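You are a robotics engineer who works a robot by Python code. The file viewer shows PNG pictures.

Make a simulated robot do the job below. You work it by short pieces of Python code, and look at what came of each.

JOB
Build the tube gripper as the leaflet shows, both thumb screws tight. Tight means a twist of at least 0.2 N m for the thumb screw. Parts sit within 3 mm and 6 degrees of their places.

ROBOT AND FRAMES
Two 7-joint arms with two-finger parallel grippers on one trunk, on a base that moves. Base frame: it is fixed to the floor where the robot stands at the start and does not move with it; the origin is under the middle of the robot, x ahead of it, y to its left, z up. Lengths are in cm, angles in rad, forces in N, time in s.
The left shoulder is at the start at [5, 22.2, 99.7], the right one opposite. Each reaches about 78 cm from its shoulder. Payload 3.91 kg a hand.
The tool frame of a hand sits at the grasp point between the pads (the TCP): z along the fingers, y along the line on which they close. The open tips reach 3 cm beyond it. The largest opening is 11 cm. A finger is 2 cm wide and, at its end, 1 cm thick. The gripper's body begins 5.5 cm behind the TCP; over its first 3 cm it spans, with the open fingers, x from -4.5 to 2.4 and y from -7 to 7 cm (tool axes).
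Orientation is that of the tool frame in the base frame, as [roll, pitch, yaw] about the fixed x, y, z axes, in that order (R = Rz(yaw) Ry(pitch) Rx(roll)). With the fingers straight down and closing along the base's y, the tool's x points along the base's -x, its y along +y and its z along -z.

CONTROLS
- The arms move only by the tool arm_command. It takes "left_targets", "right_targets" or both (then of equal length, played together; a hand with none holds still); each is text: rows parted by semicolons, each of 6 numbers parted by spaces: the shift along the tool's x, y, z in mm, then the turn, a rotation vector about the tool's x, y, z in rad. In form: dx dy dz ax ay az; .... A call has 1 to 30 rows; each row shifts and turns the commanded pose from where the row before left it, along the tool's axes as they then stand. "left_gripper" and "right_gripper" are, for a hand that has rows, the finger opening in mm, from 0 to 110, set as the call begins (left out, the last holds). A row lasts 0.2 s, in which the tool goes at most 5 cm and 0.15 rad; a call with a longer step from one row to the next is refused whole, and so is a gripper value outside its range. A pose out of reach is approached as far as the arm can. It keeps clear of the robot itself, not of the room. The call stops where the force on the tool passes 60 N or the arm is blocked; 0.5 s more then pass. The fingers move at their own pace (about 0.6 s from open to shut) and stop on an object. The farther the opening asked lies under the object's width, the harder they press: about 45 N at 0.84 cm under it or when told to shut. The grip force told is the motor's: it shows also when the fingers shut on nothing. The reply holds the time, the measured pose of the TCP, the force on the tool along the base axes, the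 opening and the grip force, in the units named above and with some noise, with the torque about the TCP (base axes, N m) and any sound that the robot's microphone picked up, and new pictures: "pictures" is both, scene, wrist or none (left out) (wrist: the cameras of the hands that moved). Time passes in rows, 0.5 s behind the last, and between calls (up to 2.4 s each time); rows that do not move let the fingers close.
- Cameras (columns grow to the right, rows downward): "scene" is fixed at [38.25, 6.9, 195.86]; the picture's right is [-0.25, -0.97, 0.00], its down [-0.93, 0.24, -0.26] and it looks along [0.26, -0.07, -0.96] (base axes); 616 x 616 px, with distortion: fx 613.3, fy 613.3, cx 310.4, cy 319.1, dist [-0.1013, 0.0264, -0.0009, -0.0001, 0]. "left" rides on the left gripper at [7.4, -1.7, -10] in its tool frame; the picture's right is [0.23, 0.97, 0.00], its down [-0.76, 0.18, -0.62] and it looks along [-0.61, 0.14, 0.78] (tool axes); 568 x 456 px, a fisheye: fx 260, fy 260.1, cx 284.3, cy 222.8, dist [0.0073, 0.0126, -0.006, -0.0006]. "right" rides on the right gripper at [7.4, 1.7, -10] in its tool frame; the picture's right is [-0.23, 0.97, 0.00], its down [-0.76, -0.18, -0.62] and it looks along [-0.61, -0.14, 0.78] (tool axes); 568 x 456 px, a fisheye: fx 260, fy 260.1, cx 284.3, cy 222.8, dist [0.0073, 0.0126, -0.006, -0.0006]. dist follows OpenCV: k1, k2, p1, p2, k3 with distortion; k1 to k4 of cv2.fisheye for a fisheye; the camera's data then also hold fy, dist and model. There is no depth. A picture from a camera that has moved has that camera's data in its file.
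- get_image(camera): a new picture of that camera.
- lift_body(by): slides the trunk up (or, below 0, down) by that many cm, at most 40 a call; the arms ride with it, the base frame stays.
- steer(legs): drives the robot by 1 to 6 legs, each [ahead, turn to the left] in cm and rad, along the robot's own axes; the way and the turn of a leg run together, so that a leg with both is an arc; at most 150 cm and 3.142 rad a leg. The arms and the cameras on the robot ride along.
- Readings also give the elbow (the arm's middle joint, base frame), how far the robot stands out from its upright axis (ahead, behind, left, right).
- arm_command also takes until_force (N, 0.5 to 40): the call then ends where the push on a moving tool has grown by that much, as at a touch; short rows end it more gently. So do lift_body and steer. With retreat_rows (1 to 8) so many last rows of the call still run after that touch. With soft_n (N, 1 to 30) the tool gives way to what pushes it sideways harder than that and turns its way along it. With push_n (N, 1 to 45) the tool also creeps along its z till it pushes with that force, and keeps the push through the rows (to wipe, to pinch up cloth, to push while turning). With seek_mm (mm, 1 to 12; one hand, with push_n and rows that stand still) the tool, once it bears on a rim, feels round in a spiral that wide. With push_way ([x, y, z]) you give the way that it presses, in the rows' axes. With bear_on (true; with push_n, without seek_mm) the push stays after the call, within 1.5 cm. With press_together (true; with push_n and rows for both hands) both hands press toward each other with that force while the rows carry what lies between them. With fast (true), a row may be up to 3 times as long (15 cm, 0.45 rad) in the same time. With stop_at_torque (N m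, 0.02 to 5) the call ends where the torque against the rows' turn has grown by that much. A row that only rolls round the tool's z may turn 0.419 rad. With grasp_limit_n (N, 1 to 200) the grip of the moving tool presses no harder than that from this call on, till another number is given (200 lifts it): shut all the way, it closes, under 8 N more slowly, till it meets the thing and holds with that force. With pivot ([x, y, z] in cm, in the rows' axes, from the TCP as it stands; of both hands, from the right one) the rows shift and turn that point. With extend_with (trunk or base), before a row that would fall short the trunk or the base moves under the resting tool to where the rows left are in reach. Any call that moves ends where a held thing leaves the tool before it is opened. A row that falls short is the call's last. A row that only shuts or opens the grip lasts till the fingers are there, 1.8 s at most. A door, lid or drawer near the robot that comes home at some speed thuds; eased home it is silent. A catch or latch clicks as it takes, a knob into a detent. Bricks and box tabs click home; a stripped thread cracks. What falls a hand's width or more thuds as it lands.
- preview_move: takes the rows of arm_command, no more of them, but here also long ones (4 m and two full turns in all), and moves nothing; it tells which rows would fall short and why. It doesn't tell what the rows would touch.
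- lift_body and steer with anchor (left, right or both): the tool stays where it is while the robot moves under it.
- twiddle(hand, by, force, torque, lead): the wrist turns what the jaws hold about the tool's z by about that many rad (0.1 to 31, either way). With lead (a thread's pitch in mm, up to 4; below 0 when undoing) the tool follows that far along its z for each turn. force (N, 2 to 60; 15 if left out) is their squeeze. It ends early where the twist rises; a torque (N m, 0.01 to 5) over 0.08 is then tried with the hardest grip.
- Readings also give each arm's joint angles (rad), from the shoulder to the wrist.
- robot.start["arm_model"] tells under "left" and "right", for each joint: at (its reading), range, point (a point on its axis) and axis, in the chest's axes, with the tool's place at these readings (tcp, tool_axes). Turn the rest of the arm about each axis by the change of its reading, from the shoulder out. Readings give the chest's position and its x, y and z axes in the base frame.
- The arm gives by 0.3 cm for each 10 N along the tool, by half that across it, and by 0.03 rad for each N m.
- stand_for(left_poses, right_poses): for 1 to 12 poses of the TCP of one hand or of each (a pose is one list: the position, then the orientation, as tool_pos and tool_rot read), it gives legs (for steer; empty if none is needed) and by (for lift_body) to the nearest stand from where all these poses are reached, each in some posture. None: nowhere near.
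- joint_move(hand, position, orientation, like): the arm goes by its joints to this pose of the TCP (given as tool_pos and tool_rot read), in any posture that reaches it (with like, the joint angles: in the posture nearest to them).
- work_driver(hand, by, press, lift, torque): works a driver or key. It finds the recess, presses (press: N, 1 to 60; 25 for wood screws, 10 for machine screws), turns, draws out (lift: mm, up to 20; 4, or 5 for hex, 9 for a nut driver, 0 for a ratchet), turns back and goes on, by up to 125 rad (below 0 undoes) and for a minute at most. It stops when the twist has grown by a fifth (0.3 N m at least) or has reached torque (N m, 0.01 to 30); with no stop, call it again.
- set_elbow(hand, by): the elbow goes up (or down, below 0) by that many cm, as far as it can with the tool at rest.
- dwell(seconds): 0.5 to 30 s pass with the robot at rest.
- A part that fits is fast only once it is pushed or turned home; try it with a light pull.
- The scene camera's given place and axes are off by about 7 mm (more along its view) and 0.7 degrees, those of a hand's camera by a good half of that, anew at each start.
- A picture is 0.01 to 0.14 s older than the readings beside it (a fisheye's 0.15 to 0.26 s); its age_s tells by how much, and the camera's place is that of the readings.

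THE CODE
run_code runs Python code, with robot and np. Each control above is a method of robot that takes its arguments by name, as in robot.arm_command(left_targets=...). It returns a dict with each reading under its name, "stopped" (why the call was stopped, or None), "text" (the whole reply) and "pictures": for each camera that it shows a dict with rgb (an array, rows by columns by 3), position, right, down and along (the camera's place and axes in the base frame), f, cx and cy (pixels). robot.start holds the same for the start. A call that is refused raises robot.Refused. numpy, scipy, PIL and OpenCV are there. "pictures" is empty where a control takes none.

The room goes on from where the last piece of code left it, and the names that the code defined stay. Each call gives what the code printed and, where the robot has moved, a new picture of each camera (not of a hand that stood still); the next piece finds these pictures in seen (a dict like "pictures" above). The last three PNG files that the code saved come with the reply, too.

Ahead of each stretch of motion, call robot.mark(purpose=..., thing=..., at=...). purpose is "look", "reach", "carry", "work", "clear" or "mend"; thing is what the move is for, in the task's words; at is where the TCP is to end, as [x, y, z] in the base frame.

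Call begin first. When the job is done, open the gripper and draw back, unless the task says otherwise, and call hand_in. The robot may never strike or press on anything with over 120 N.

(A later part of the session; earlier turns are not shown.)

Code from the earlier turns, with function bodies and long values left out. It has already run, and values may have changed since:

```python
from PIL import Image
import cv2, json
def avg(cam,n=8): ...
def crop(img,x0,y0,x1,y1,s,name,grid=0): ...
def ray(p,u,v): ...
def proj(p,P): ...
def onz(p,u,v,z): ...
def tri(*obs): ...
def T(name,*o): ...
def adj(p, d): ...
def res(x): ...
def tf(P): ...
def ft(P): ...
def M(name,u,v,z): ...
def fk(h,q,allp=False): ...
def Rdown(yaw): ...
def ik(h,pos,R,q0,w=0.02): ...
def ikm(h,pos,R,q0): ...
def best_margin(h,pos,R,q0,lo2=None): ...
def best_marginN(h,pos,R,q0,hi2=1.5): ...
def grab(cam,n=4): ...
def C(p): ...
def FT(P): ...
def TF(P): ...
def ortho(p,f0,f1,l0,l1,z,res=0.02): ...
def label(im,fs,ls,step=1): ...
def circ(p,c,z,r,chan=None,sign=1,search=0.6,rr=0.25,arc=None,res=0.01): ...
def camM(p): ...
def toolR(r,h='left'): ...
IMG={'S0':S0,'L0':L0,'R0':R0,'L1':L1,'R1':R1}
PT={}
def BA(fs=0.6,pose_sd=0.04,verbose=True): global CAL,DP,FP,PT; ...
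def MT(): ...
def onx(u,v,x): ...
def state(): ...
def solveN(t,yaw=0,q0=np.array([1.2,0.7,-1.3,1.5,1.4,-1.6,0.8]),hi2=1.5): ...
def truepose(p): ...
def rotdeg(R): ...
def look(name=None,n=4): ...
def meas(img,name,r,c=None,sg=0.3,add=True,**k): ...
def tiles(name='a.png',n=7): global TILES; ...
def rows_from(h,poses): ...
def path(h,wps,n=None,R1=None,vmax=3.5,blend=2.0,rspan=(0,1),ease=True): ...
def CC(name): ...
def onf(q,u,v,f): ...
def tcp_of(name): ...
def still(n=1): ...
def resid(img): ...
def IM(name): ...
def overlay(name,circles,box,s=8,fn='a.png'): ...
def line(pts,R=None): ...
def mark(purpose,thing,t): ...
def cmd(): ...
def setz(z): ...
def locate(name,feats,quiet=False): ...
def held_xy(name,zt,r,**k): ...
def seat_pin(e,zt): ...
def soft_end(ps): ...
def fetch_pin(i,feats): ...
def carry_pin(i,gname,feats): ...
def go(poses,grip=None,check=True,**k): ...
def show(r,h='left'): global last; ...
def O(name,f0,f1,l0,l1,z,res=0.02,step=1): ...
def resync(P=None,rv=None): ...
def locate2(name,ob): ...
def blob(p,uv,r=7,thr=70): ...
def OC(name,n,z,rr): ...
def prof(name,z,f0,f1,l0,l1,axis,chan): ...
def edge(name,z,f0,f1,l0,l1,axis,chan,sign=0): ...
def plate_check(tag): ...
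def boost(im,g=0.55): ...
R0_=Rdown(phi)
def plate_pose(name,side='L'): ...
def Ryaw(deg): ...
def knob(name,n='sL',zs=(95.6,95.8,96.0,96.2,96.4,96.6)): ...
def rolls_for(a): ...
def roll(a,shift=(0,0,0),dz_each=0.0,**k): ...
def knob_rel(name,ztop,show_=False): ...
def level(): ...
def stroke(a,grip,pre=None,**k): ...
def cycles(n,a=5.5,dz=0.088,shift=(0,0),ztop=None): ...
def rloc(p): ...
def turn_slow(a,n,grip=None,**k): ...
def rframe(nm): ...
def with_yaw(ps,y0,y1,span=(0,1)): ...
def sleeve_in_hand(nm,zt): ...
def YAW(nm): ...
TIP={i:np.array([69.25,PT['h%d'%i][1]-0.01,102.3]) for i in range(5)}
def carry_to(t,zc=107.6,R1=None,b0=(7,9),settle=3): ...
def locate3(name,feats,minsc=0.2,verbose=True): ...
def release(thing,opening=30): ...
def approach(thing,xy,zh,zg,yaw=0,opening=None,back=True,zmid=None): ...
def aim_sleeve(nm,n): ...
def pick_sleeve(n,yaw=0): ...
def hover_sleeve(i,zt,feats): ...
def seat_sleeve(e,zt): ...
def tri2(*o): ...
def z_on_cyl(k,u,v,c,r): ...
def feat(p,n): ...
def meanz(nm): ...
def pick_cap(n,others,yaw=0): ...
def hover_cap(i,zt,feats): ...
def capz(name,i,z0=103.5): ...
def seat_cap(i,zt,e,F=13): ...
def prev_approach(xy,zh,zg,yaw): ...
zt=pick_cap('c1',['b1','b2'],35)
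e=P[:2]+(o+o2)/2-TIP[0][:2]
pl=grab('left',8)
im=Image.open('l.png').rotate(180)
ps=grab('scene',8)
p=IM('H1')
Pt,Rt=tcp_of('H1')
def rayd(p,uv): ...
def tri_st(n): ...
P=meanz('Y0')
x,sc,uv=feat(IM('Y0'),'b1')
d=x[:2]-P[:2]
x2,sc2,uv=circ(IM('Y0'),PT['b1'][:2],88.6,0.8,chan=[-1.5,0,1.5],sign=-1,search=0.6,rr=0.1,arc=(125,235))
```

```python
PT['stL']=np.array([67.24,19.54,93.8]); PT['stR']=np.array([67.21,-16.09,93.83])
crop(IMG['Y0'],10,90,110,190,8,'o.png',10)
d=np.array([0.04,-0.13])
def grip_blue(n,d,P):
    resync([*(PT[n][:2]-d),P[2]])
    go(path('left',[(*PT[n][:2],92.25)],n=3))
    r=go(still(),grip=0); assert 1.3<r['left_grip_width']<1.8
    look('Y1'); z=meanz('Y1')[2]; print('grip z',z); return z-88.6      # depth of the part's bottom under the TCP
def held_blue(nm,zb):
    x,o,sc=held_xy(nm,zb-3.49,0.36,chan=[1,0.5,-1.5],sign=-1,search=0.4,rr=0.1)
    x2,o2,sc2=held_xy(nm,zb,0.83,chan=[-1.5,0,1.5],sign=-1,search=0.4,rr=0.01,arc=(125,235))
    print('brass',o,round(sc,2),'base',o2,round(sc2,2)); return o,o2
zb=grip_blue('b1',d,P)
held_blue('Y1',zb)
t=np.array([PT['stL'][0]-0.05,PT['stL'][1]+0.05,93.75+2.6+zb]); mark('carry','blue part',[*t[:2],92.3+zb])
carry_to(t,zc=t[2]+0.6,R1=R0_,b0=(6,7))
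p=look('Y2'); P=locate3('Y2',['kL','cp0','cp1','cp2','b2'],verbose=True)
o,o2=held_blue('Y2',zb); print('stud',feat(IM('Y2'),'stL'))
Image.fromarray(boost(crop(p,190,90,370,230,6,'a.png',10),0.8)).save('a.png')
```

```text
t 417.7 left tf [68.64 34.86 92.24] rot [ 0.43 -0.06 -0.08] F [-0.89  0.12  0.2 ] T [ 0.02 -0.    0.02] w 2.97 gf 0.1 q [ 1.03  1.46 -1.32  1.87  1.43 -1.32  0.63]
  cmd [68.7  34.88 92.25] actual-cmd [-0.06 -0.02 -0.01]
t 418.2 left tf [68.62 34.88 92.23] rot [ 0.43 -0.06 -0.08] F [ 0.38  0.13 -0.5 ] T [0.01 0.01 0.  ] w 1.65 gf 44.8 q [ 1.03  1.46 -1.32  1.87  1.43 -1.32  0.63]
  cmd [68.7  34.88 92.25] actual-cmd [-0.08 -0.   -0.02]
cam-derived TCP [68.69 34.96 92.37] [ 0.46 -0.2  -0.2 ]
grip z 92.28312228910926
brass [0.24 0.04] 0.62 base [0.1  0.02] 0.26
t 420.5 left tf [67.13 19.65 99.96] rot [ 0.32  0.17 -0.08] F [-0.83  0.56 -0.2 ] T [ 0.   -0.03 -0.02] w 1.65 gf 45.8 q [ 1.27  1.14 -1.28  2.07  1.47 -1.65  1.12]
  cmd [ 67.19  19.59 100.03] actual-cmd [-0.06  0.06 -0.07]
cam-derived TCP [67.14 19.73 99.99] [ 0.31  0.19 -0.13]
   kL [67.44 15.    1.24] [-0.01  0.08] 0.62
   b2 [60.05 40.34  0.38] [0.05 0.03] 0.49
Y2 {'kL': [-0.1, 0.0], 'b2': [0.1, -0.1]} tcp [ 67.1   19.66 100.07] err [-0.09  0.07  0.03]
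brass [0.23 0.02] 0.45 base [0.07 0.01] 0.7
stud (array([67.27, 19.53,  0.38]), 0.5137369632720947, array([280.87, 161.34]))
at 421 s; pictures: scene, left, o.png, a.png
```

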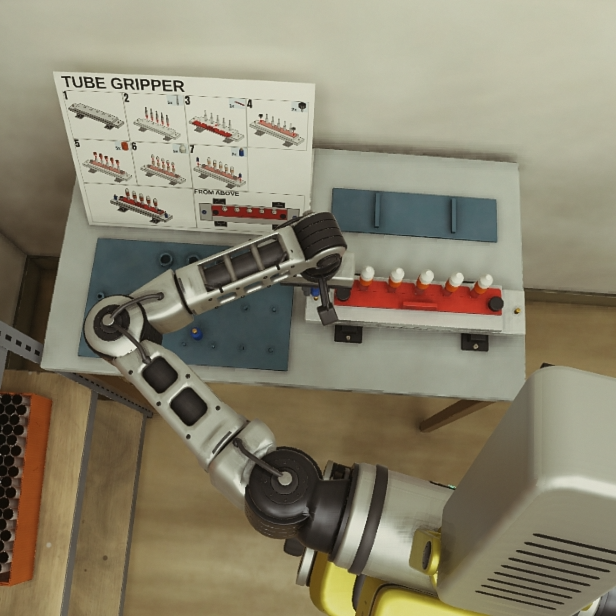

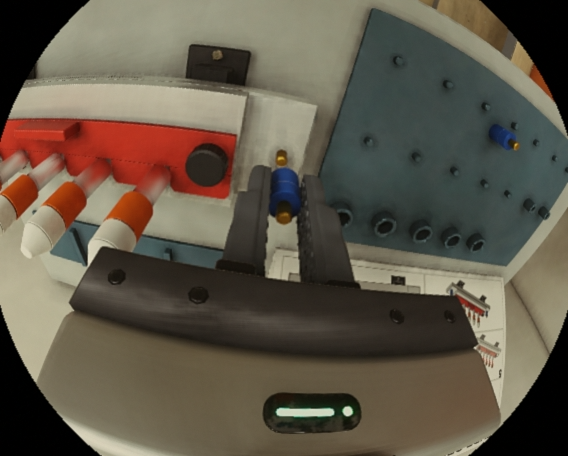

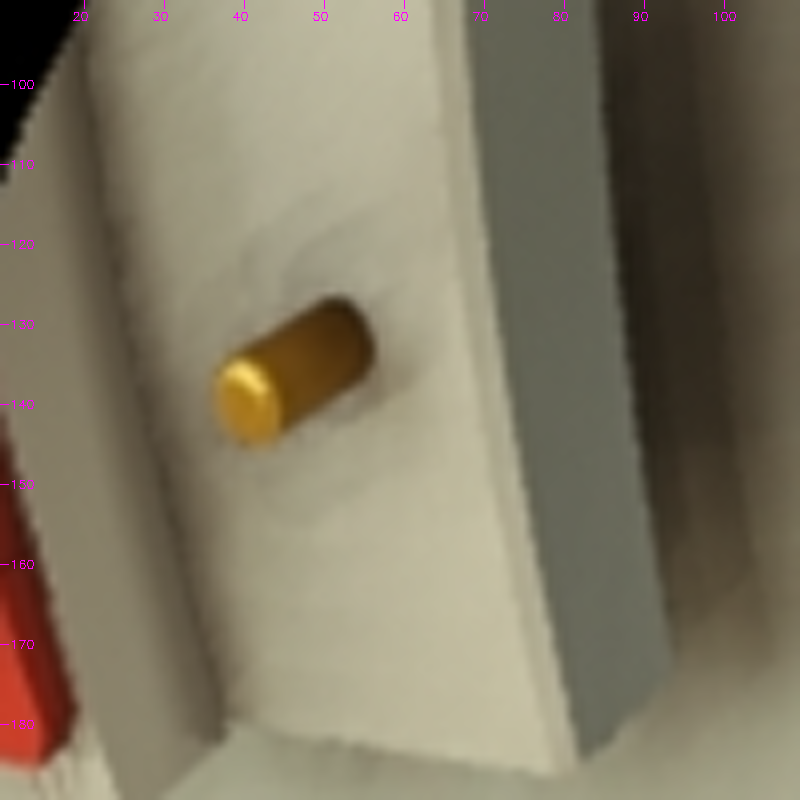

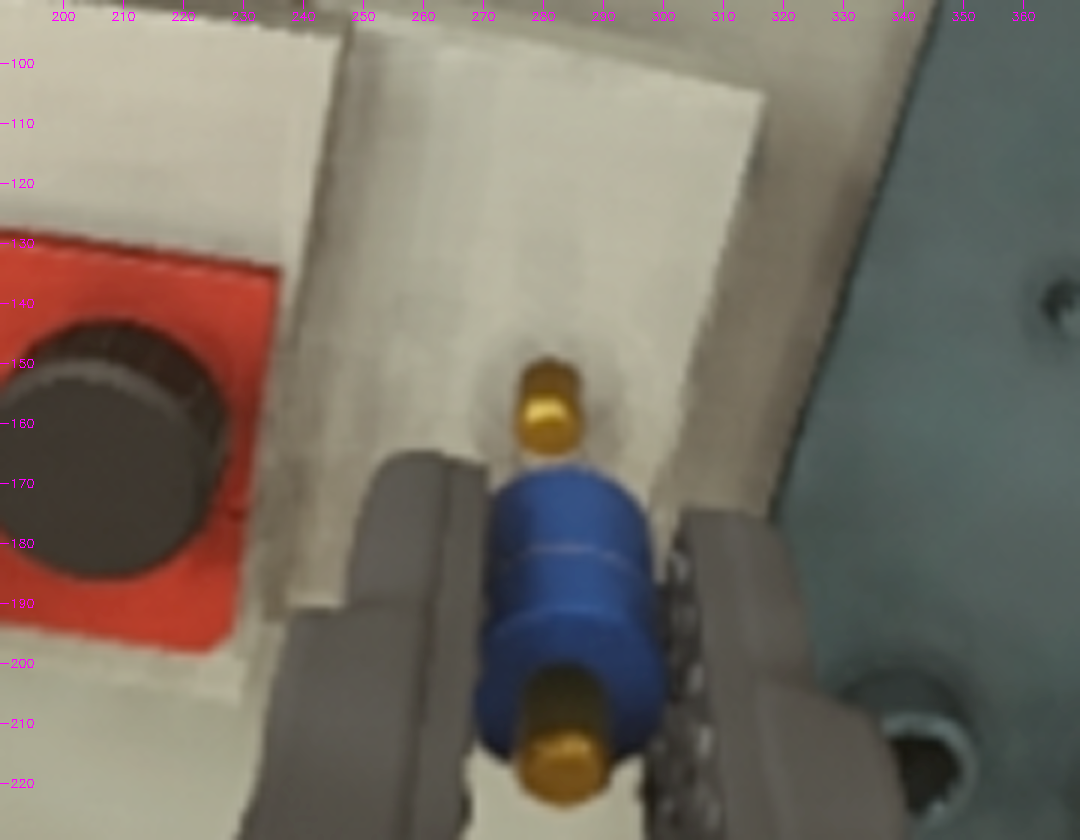

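```python
for z in (93.75,92.6,92.4,92.2,92.0): print(z,proj(C(IM('Y0')),FT([67.24,19.54,z])).round(1))
resync(P)
e=P[:2]+np.array([0.09,0.01])-np.array([67.24,19.53]); print('e',e)
def seat_blue(zb,e,F=10):
    t=cmd()-np.array([*e,0]); zs=92.35+zb
    mark('work','blue part',[t[0],t[1],zs])
    dzs=(3.3,2.6,2.05,1.7,1.45,1.2,0.9,0.6,0.3,0.05,-0.15,-0.35,-0.55,-0.7,-0.85,-1.0)
    r=go(line([(t[0],t[1],zs+dz) for dz in dzs]),until_force=F)
    p=look('Y3'); z=(r['left_tool_pos'][2]+p['position'][2]-10)/2; setz(z); print('z',z,'bottom at',z-zb)
    Image.fromarray(boost(crop(p,190,90,370,230,6,'a.png',10),0.8)).save('a.png')
    return r
r=seat_blue(zb,e)
```

```text
93.75 [ 39.2 138.5]
92.6 [ 50.6 131.1]
92.4 [ 52.6 129.9]
92.2 [ 54.5 128.8]
92.0 [ 56.3 127.6]
e [-0.05  0.14]
t 423.7 left tf [67.17 19.55 96.34] rot [ 0.44  0.17 -0.08] F [-3.72  3.17  0.8 ] T [ 0.   -0.14  0.03] w 1.65 gf 44.8 q [ 1.19  1.13 -1.32  2.05  1.39 -1.57  1.12]
  > heard: snap
  > stopped in row 12 (left hand): the force on the tool changed by as much as was asked; the commanded pose now lies on the row's line, as far along as the tool got
  cmd [67.15 19.52 95.03] actual-cmd [0.02 0.03 1.31]
cam-derived TCP [67.13 19.53 96.31] [ 0.39  0.13 -0.06]
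z 96.325 bottom at 92.64187771089074
at 424 s; pictures: scene, left, a.png
```

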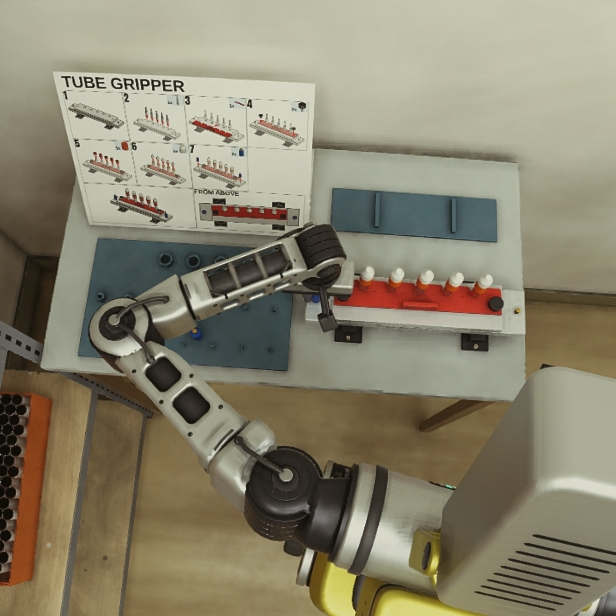

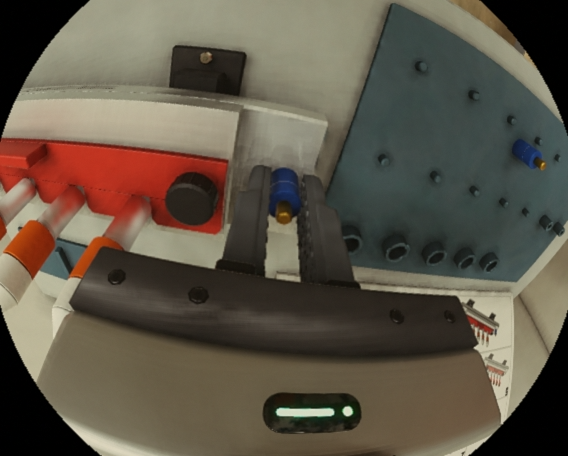

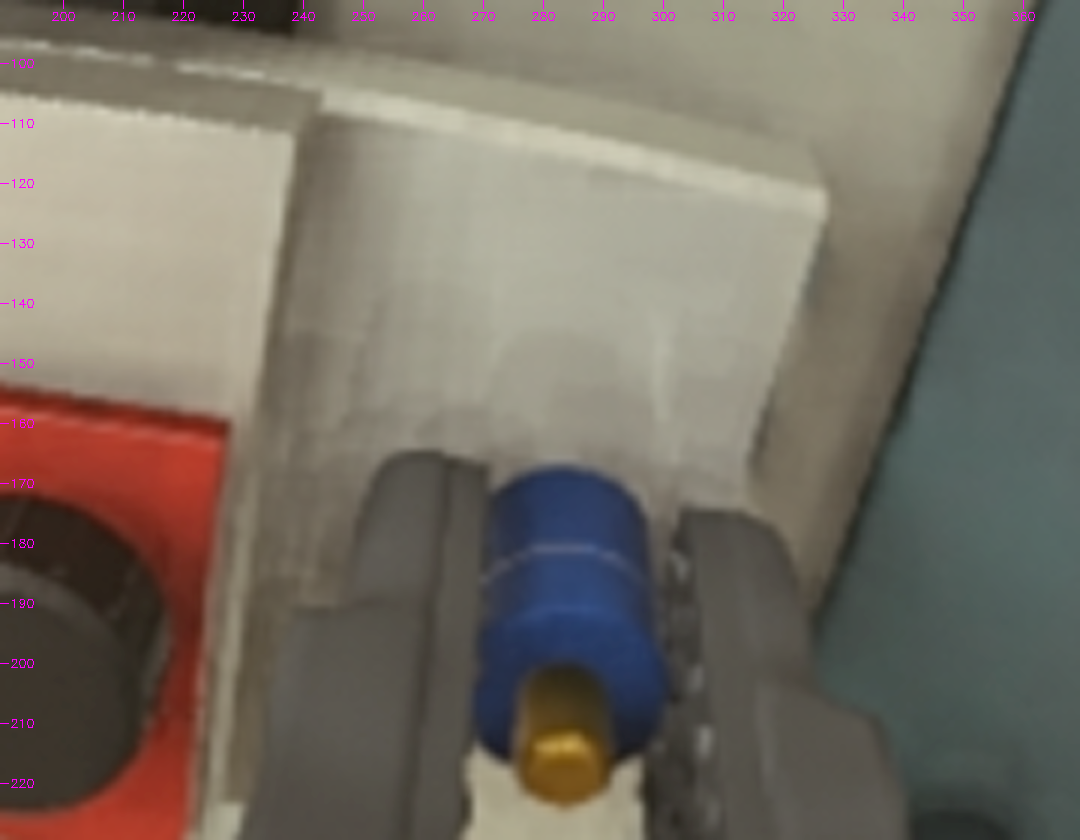

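```python
release('blue part',27)
c=cmd(); t=np.array([*PT['b2'][:2],95.6]); mark('reach','blue part',[*t[:2],92.25])
ps=path('left',[(63.9,c[1],98.6),(t[0],t[1],98.4),t],R1=R0_,blend=[(1.6,4),(4,2)],vmax=4.0)
for q in ps[:6]: print(TF(q[0]))
go(ps+[ps[-1]]*2)
look('Y0'); P=meanz('Y0')
x,sc,uv=feat(IM('Y0'),'b2'); d1=x[:2]-P[:2]; print('b2 rel',d1,sc,x)
x2,sc2,uv=circ(IM('Y0'),PT['b2'][:2],88.6,0.83,chan=[-1.5,0,1.5],sign=-1,search=0.6,rr=0.05,arc=(125,235)); d2=x2[:2]-P[:2]; print('base',x2,d2,sc2)
Image.fromarray(boost(crop(IMG['Y0'],200,100,370,240,6,'c.png',10),0.8)).save('c.png')
crop(IMG['Y0'],0,100,160,280,6,'o.png',10);
```

```text
t 424.6 left tf [67.17 19.56 96.34] rot [ 0.32  0.11 -0.08] F [-0.54 -0.29 -0.5 ] T [ 0.04  0.02 -0.01] w 2.73 gf 0.0 q [ 1.19  1.13 -1.31  2.06  1.39 -1.57  1.12]
  cmd [67.15 19.52 96.33] actual-cmd [0.02 0.04 0.02]
[66.47 19.52 96.8 ]
[64.84 19.61 97.93]
[63.42 22.27 98.55]
[62.73 25.74 98.54]
[62.08 29.21 98.51]
[61.43 32.68 98.47]
t 427.1 left tf [60.01 40.08 95.58] rot [ 0.32  0.17 -0.08] F [-0.54 -0.29 -0.1 ] T [0. 0. 0.] w 2.73 gf 0.0 q [ 1.06  1.85 -1.37  2.12  1.53 -1.25  0.51]
  cmd [60.   40.31 95.6 ] actual-cmd [ 0.01 -0.23 -0.02]
cam-derived TCP [60.04 40.12 95.68] [ 0.26  0.13 -0.08]
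b2 rel [0.09 0.2 ] 0.7276802659034729 [60.13 40.32  0.36]
base [60.03 40.22  0.79] [-0.01  0.1 ] 0.25794747471809387
at 427 s; pictures: scene, left, c.png, o.png
```

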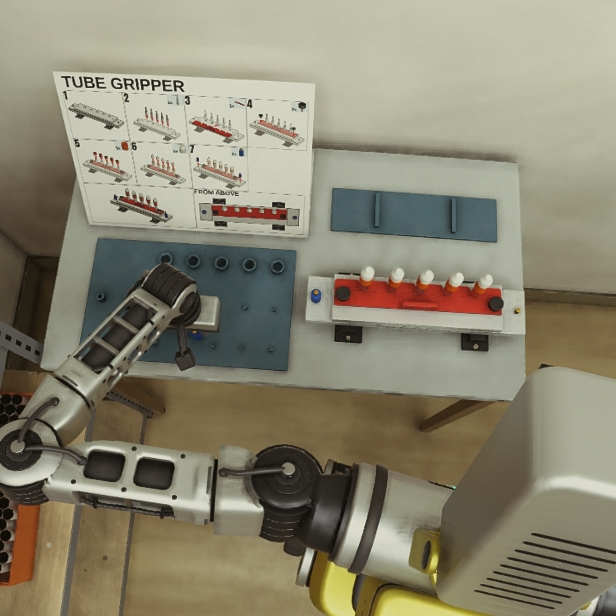

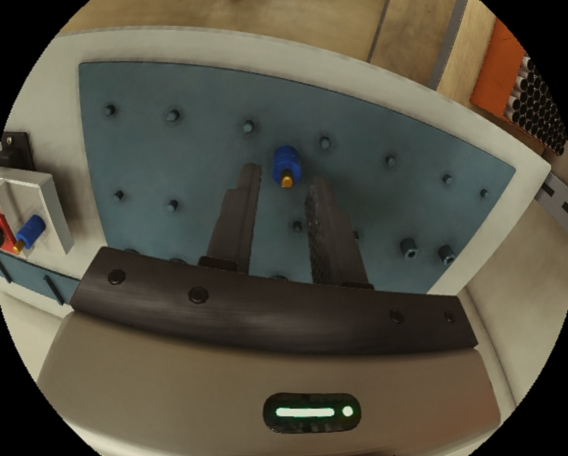

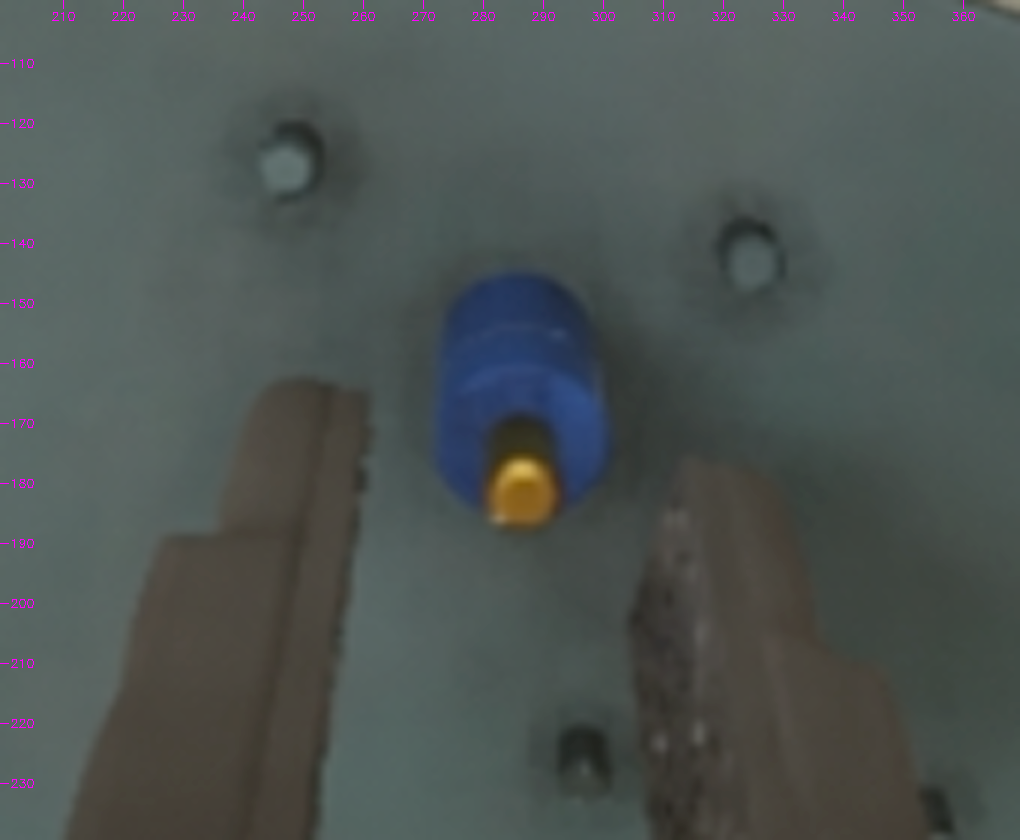

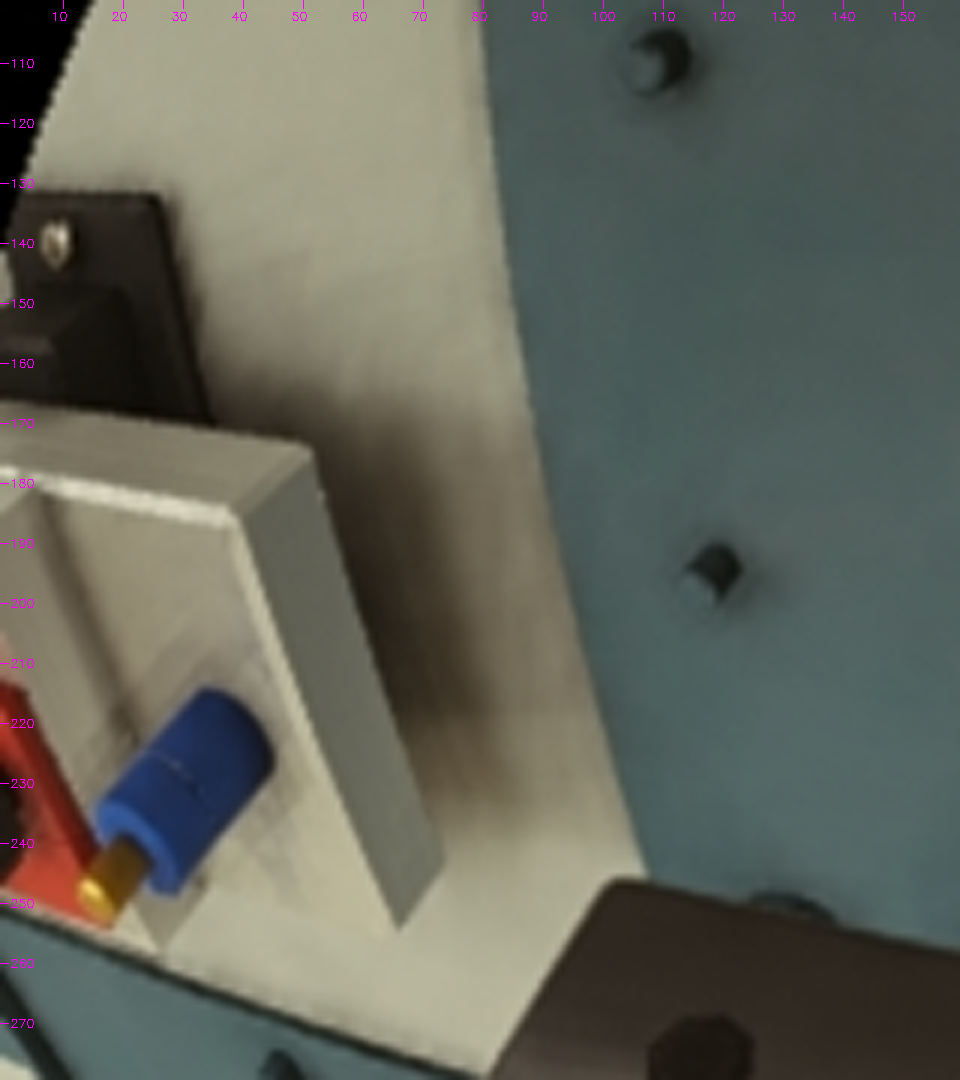

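```python
zb=grip_blue('b2',np.array([0.04,0.17]),P)
held_blue('Y1',zb)
c=cmd(); t=np.array([PT['stR'][0]-0.07,PT['stR'][1],93.78+2.6+zb]); mark('carry','blue part',[*t[:2],92.62+zb])
ps=path('left',[(c[0],c[1],102.0),(64.3,-7.5,102.0),(t[0],t[1],102.0),t],blend=[(7,12),(6,4),(3.5,1.9)],R1=R0_,vmax=4.0)
for q in ps[-10:]: print(TF(q[0]))
go(ps+[ps[-1]]*3)
p=look('Y2'); P=locate3('Y2',['kR','cp4','cp3','stR'],verbose=True)
o,o2=held_blue('Y2',zb); xs,sc,uv=feat(IM('Y2'),'stR'); print('stud',xs,sc,uv)
Image.fromarray(boost(crop(p,190,90,370,230,6,'a.png',10),0.8)).save('a.png')
```

```text
t 428.1 left tf [59.92 40.35 92.21] rot [ 0.32  0.17 -0.08] F [-0.    0.32  0.7 ] T [-0.02  0.   -0.01] w 2.73 gf 0.1 q [ 1.    1.81 -1.44  2.08  1.47 -1.15  0.53]
  cmd [60.   40.31 92.25] actual-cmd [-0.08  0.04 -0.04]
t 428.7 left tf [59.9  40.34 92.22] rot [ 0.32  0.17 -0.08] F [-0.12 -0.57  0.9 ] T [-0.06  0.01  0.02] w 1.64 gf 44.6 q [ 1.    1.81 -1.44  2.08  1.47 -1.15  0.53]
  cmd [60.   40.31 92.25] actual-cmd [-0.1   0.03 -0.03]
cam-derived TCP [59.97 40.32 92.27] [ 0.44  0.07 -0.12]
grip z 92.24823658540919
brass [0.24 0.02] 0.58 base [0.11 0.05] 0.17
[ 62.91   7.97 102.  ]
[ 63.21   4.66 102.  ]
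[ 63.5    1.36 102.  ]
[ 63.8   -1.95 102.  ]
[ 64.2   -5.25 102.  ]
[ 64.8   -8.51 102.  ]
[ 65.69 -11.71 102.  ]
[ 66.62 -14.53 101.81]
[ 67.09 -15.95 100.78]
[ 67.14 -16.09 100.03]
t 433.8 left tf [ 66.95 -15.93  99.77] rot [ 0.15 -0.06 -0.02] F [-0.31 -0.32  0.  ] T [ 0.01 -0.01  0.01] w 1.64 gf 45.0 q [ 1.41 -0.04 -1.42  1.21  1.37 -1.66  1.46]
  cmd [ 67.14 -16.09 100.03] actual-cmd [-0.19  0.16 -0.26]
cam-derived TCP [ 67.23 -16.01 100.01] [ 0.04 -0.06 -0.11]
   kR [ 67.56 -11.39   1.26] [0.14 0.1 ] 0.5
   stR [ 67.35 -16.07   0.38] [0.14 0.02] 0.54
Y2 {'kR': [-0.2, -0.1], 'stR': [0.2, 0.1]} tcp [ 67.19 -16.02  99.85] err [ 0.05  0.07 -0.18]
brass [0.22 0.03] 0.49 base [ 0.1  -0.02] 0.71
stud [ 67.23 -16.1    0.38] 0.5429103374481201 [282.56 161.21]
at 434 s; pictures: scene, left, a.png
```

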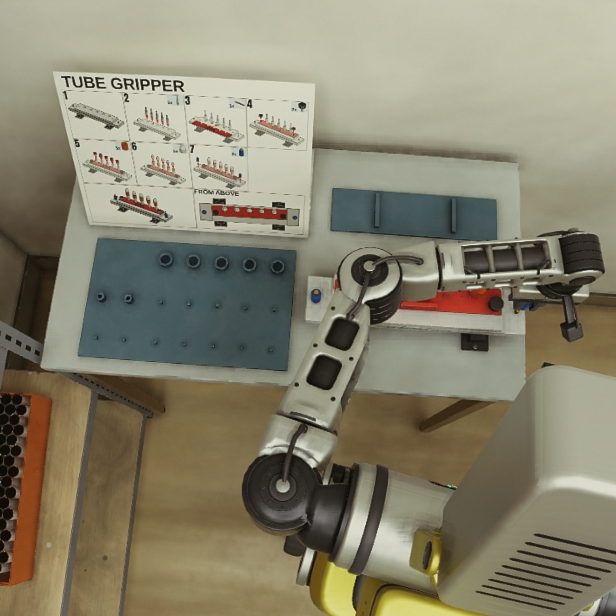

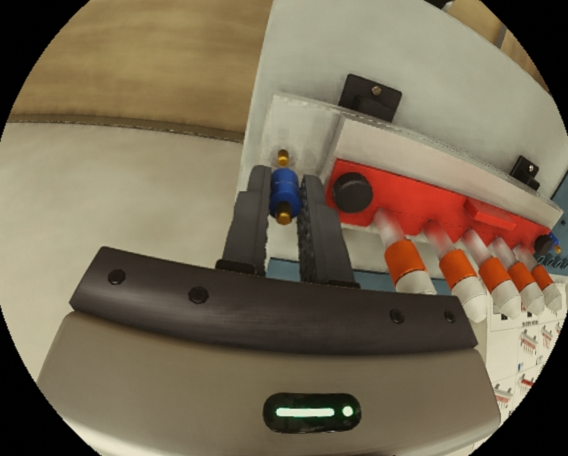

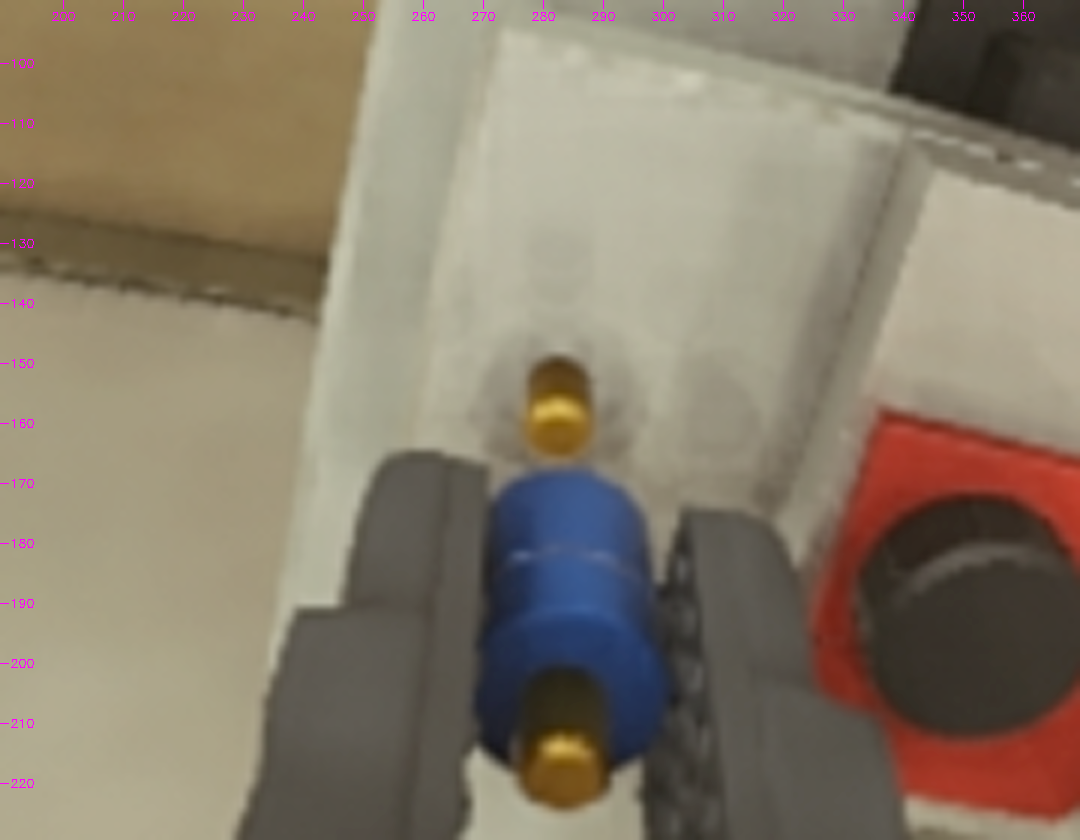

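```python
resync(P)
r=seat_blue(zb,np.array([0.10,0.06]))
pr=grab('right',4); crop(pr,270,80,400,190,8,'r.png',10);
```

```text
t 436.8 left tf [ 66.97 -16.07  96.35] rot [ 0.26  0.23 -0.08] F [-2.7   2.99  2.6 ] T [ 0.1   0.04 -0.02] w 1.64 gf 44.9 q [ 1.35 -0.05 -1.45  1.18  1.32 -1.61  1.44]
  > heard: snap
  > stopped in row 12 (left hand): the force on the tool changed by as much as was asked; the commanded pose now lies on the row's line, as far along as the tool got
  cmd [ 67.09 -16.08  95.  ] actual-cmd [-0.12  0.01  1.35]
cam-derived TCP [ 67.1  -16.02  96.25] [ 0.35  0.15 -0.16]
z 96.305 bottom at 92.65676341459081
at 437 s; pictures: scene, left, a.png, r.png
```

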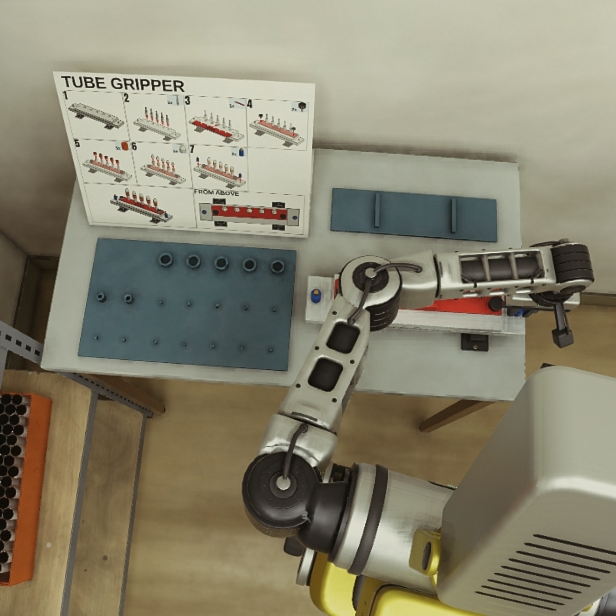

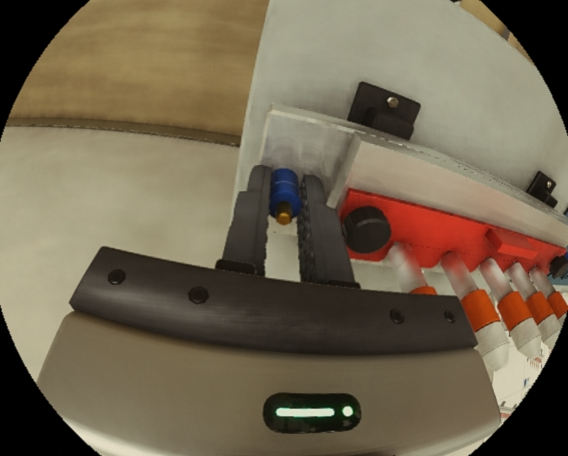

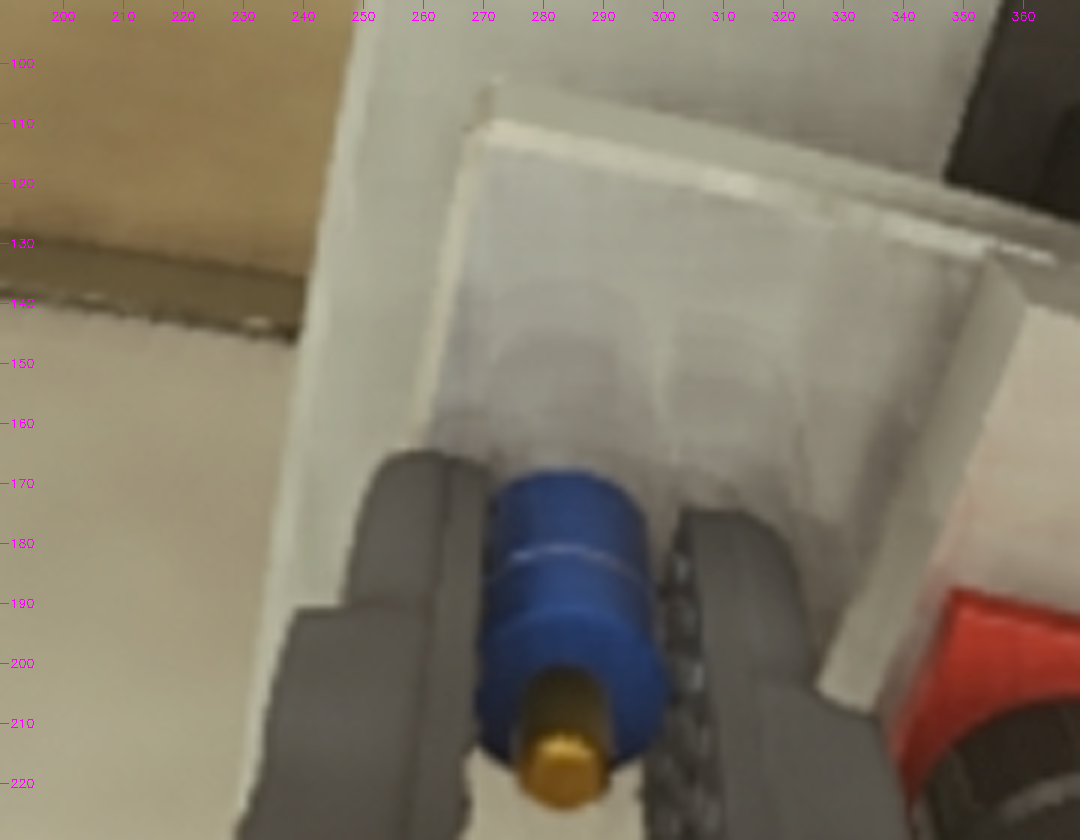

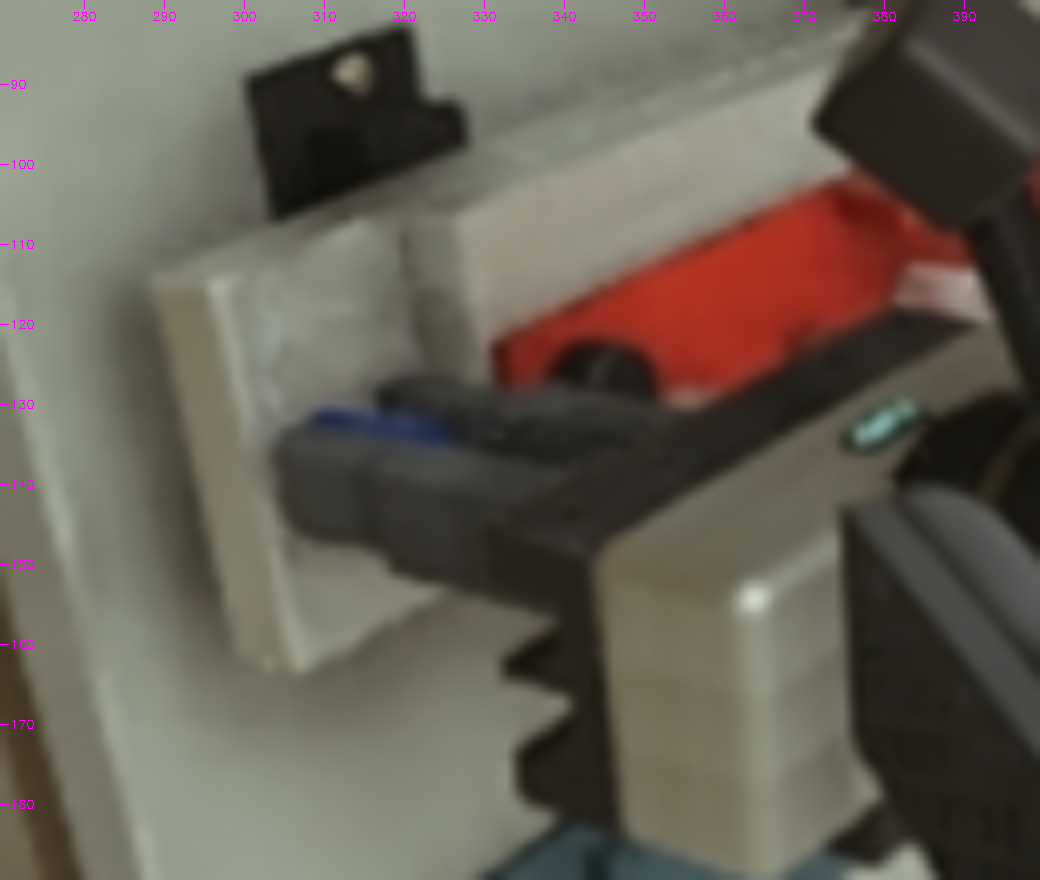

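```python
end=(60.0,-7.0,113.0)
mark('clear','blue part',end); go(still(),grip=27)
c=cmd()
go(path('left',[(64.6,c[1]-0.1,102.5)],n=3,ease=True))
ps=path('left',[end],vmax=4.0); go(ps+[ps[-1]],grip=80)
p=look('Z0'); Image.fromarray(p['rgb']).resize((1136,912),Image.LANCZOS).save('l.png')
pr=grab('right',6); crop(pr,270,40,470,190,6,'r.png',0)
ps_=grab('scene',4); Image.fromarray(ps_['rgb']).resize((1232,1232),Image.LANCZOS).save('s.png')
```

```text
t 437.8 left tf [ 66.96 -16.07  96.36] rot [ 0.26  0.11 -0.19] F [-0.13  0.06  0.3 ] T [ 0.03  0.01 -0.02] w 2.64 gf 0.1 q [ 1.35 -0.05 -1.45  1.19  1.32 -1.61  1.44]
  cmd [ 67.09 -16.08  96.31] actual-cmd [-0.13  0.01  0.05]
t 438.9 left tf [ 64.72 -16.21 102.28] rot [ 0.26  0.11 -0.08] F [ 0.   0.  -0.1] T [-0.01  0.02  0.02] w 2.64 gf 0.1 q [ 1.43 -0.05 -1.37  1.29  1.38 -1.73  1.54]
  cmd [ 64.6  -16.18 102.5 ] actual-cmd [ 0.12 -0.03 -0.22]
t 440.7 left tf [ 60.13  -7.12 112.89] rot [ 0.26  0.11 -0.08] F [ 0.85 -0.03  0.1 ] T [-0.02 -0.01 -0.02] w 8.01 gf 0.0 q [ 1.77  0.25 -1.42  1.75  1.8  -1.74  1.75]
  cmd [ 60.  -7. 113.] actual-cmd [ 0.13 -0.12 -0.11]
cam-derived TCP [ 60.19  -7.12 113.03] [ 0.38  0.06 -0.12]
at 441 s; pictures: scene, left, l.png, r.png, s.png
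```

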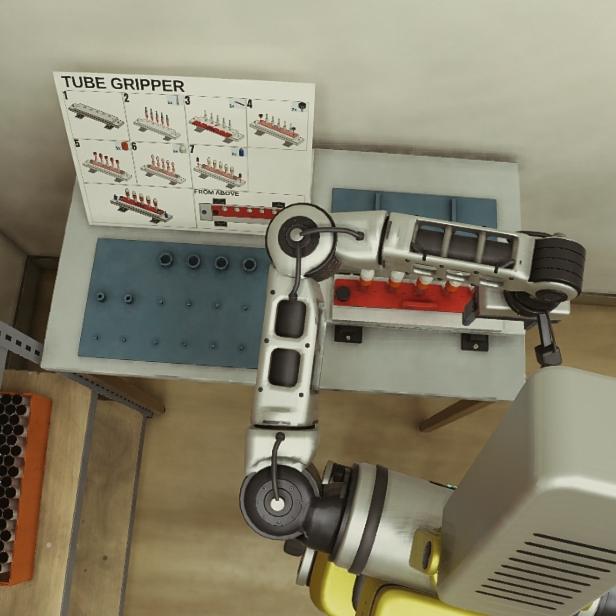

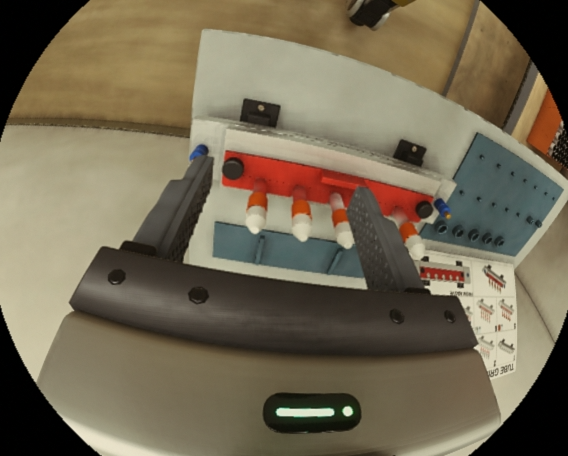

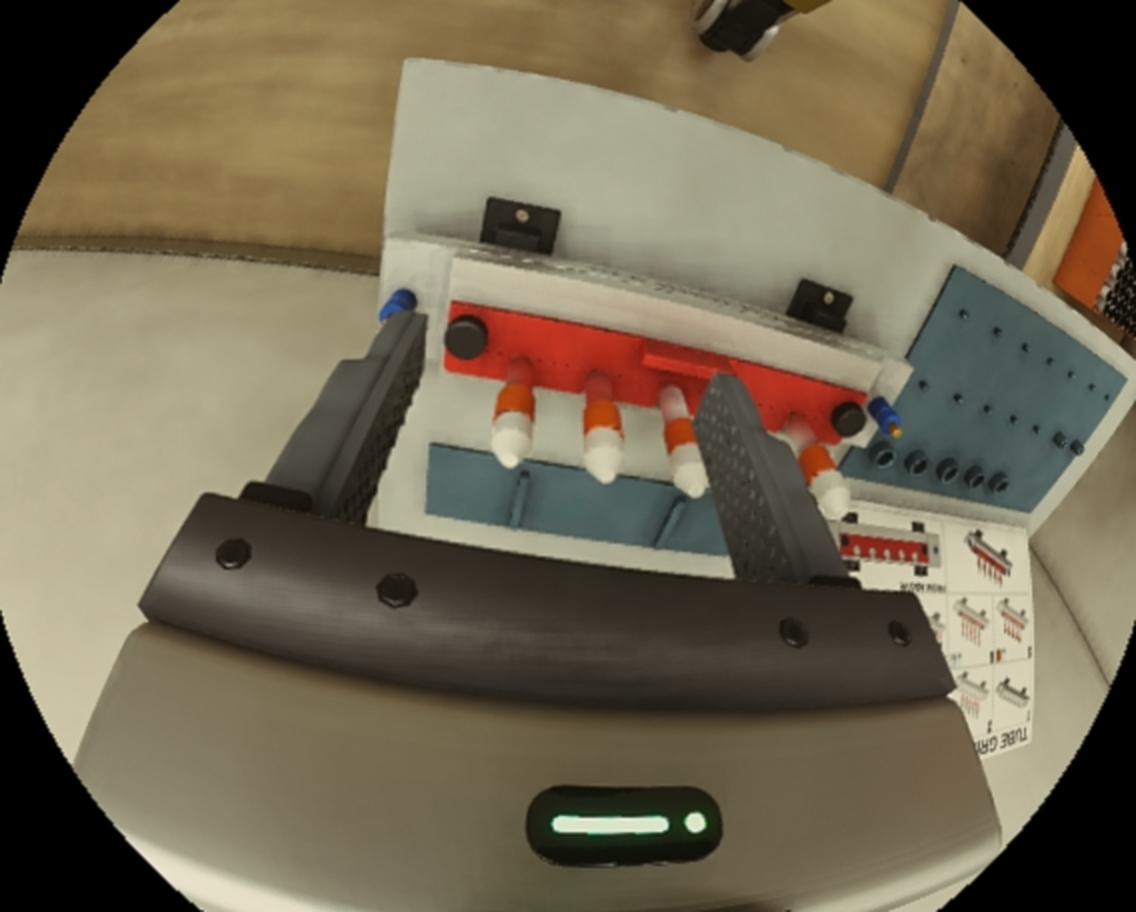

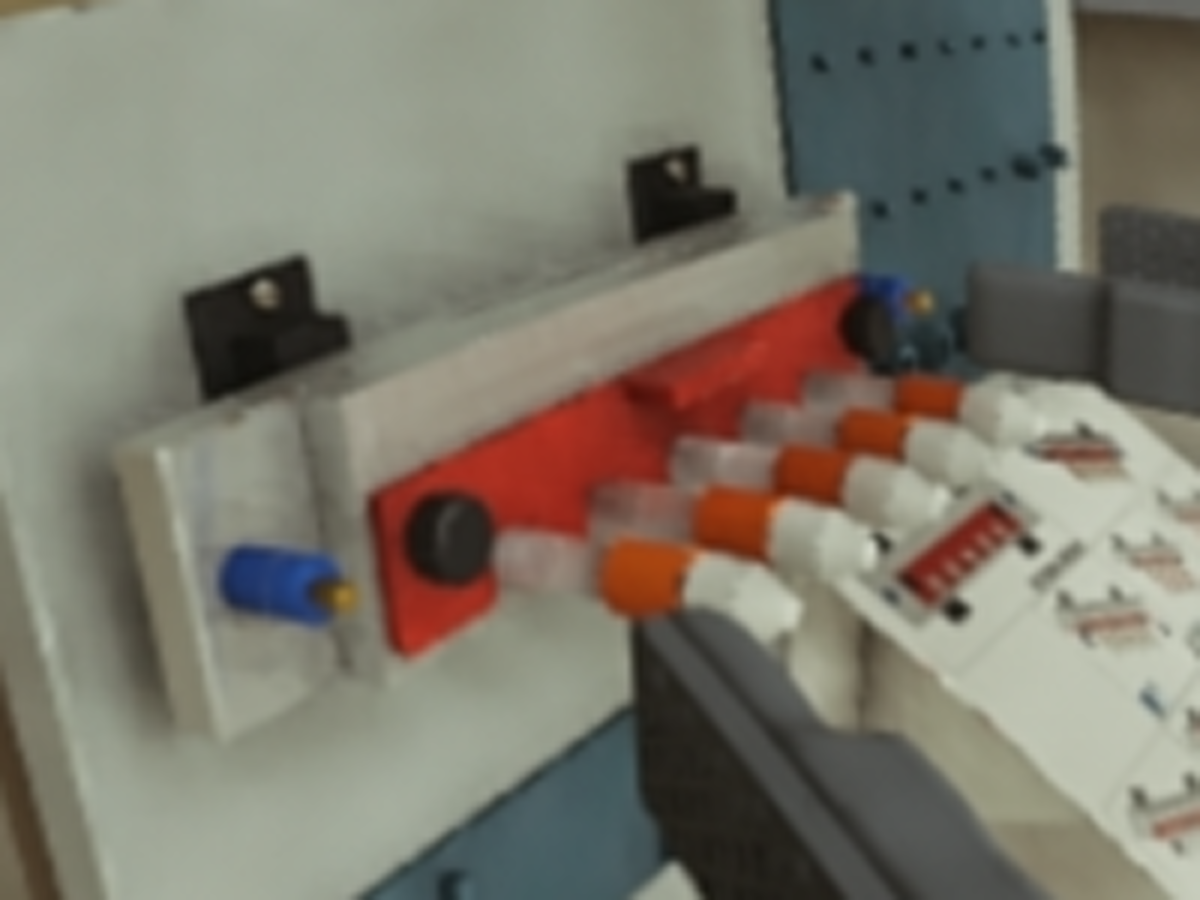

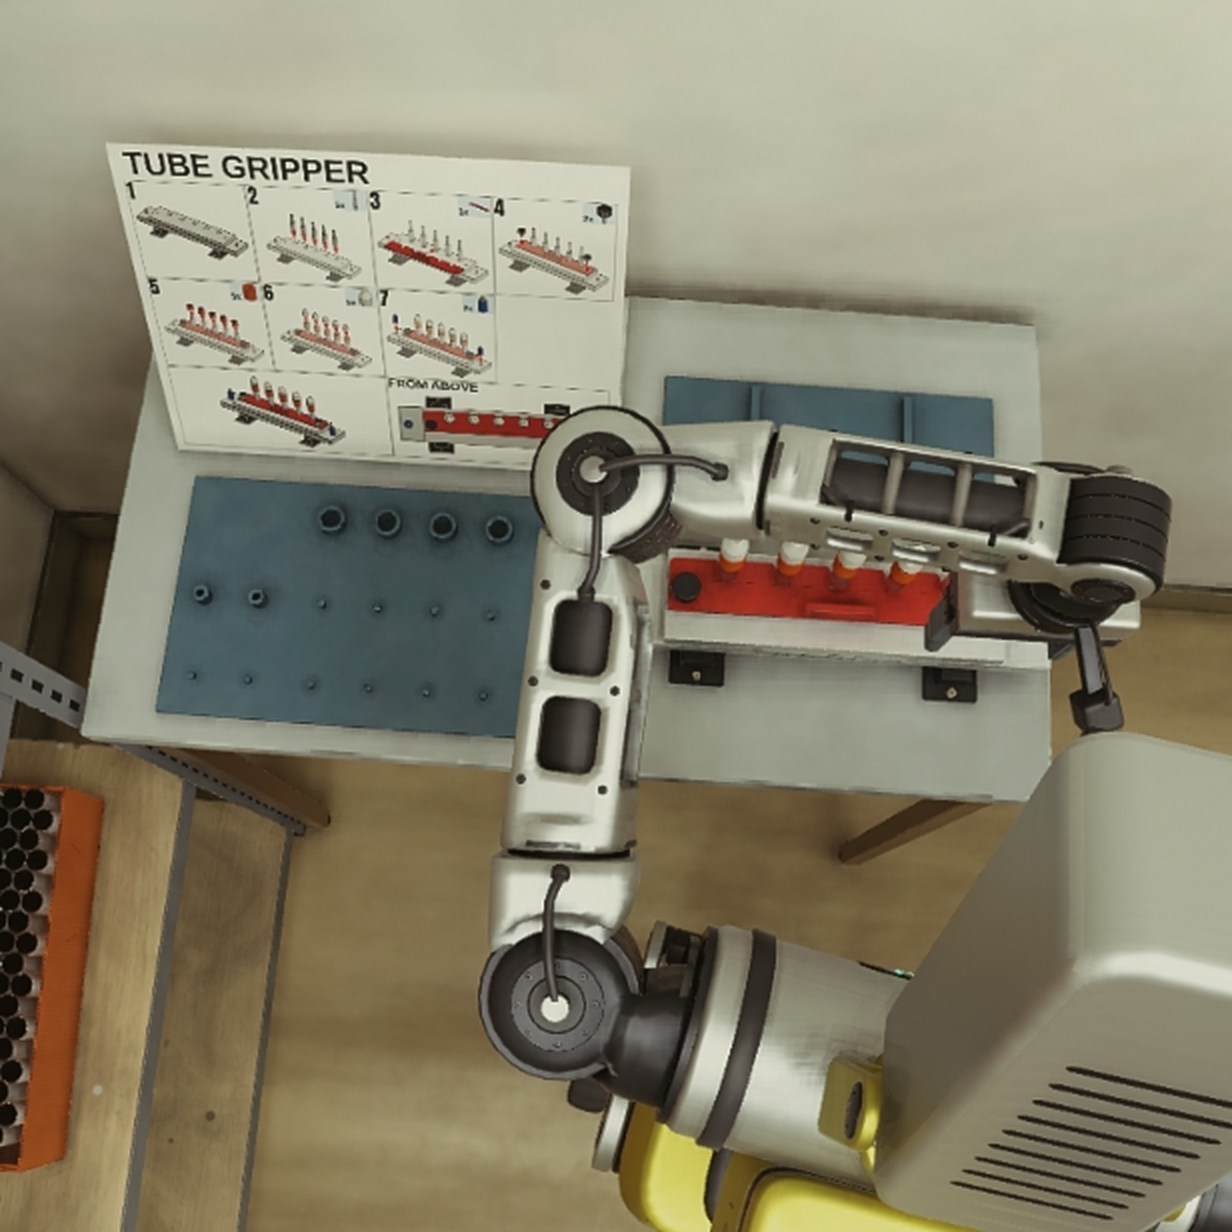

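```python
P=locate3('Z0',['kR','kL','cp3','cp4'],verbose=False)
q=IM('Z0'); im=cv2.resize(IMG['Z0']['rgb'][130:270,170:470],None,fx=4,fy=4,interpolation=cv2.INTER_CUBIC)
def dot(P3):
    u=proj(C(q),FT(P3)); cv2.circle(im,(int((u[0]-170+.5)*4),int((u[1]-130+.5)*4)),2,(255,0,255),-1)
for i in range(5): dot([*TIP[i][:2],103.7])
for n in ('kL','kR'): dot(PT[n])
for n in ('stL','stR'): dot([*PT[n][:2],96.35])
Image.fromarray(im).save('a.png')
for i in (4,3,2,0): print(i,capz('Z0',i,103.7))
a=IMG['S0']['rgb']; b=ps_['rgb']; Image.fromarray(np.hstack([a,b])).save('s.png')
```

```text
Z0 {'kR': [0.1, 0.4], 'kL': [0.0, 0.1], 'cp3': [0.1, -0.1], 'cp4': [-0.3, -0.4]} tcp [ 60.13  -7.17 112.93] err [ 0.13 -0.17 -0.07]
4 (array([ 69.25,  -7.97, 103.75]), 0.41)
3 (array([ 69.25,  -3.16, 103.72]), 0.32)
2 (array([ 69.25,   1.7 , 103.79]), 0.36)
0 (array([ 69.38,  11.28, 103.87]), 0.19)
at 441 s; pictures: a.png, s.png
```

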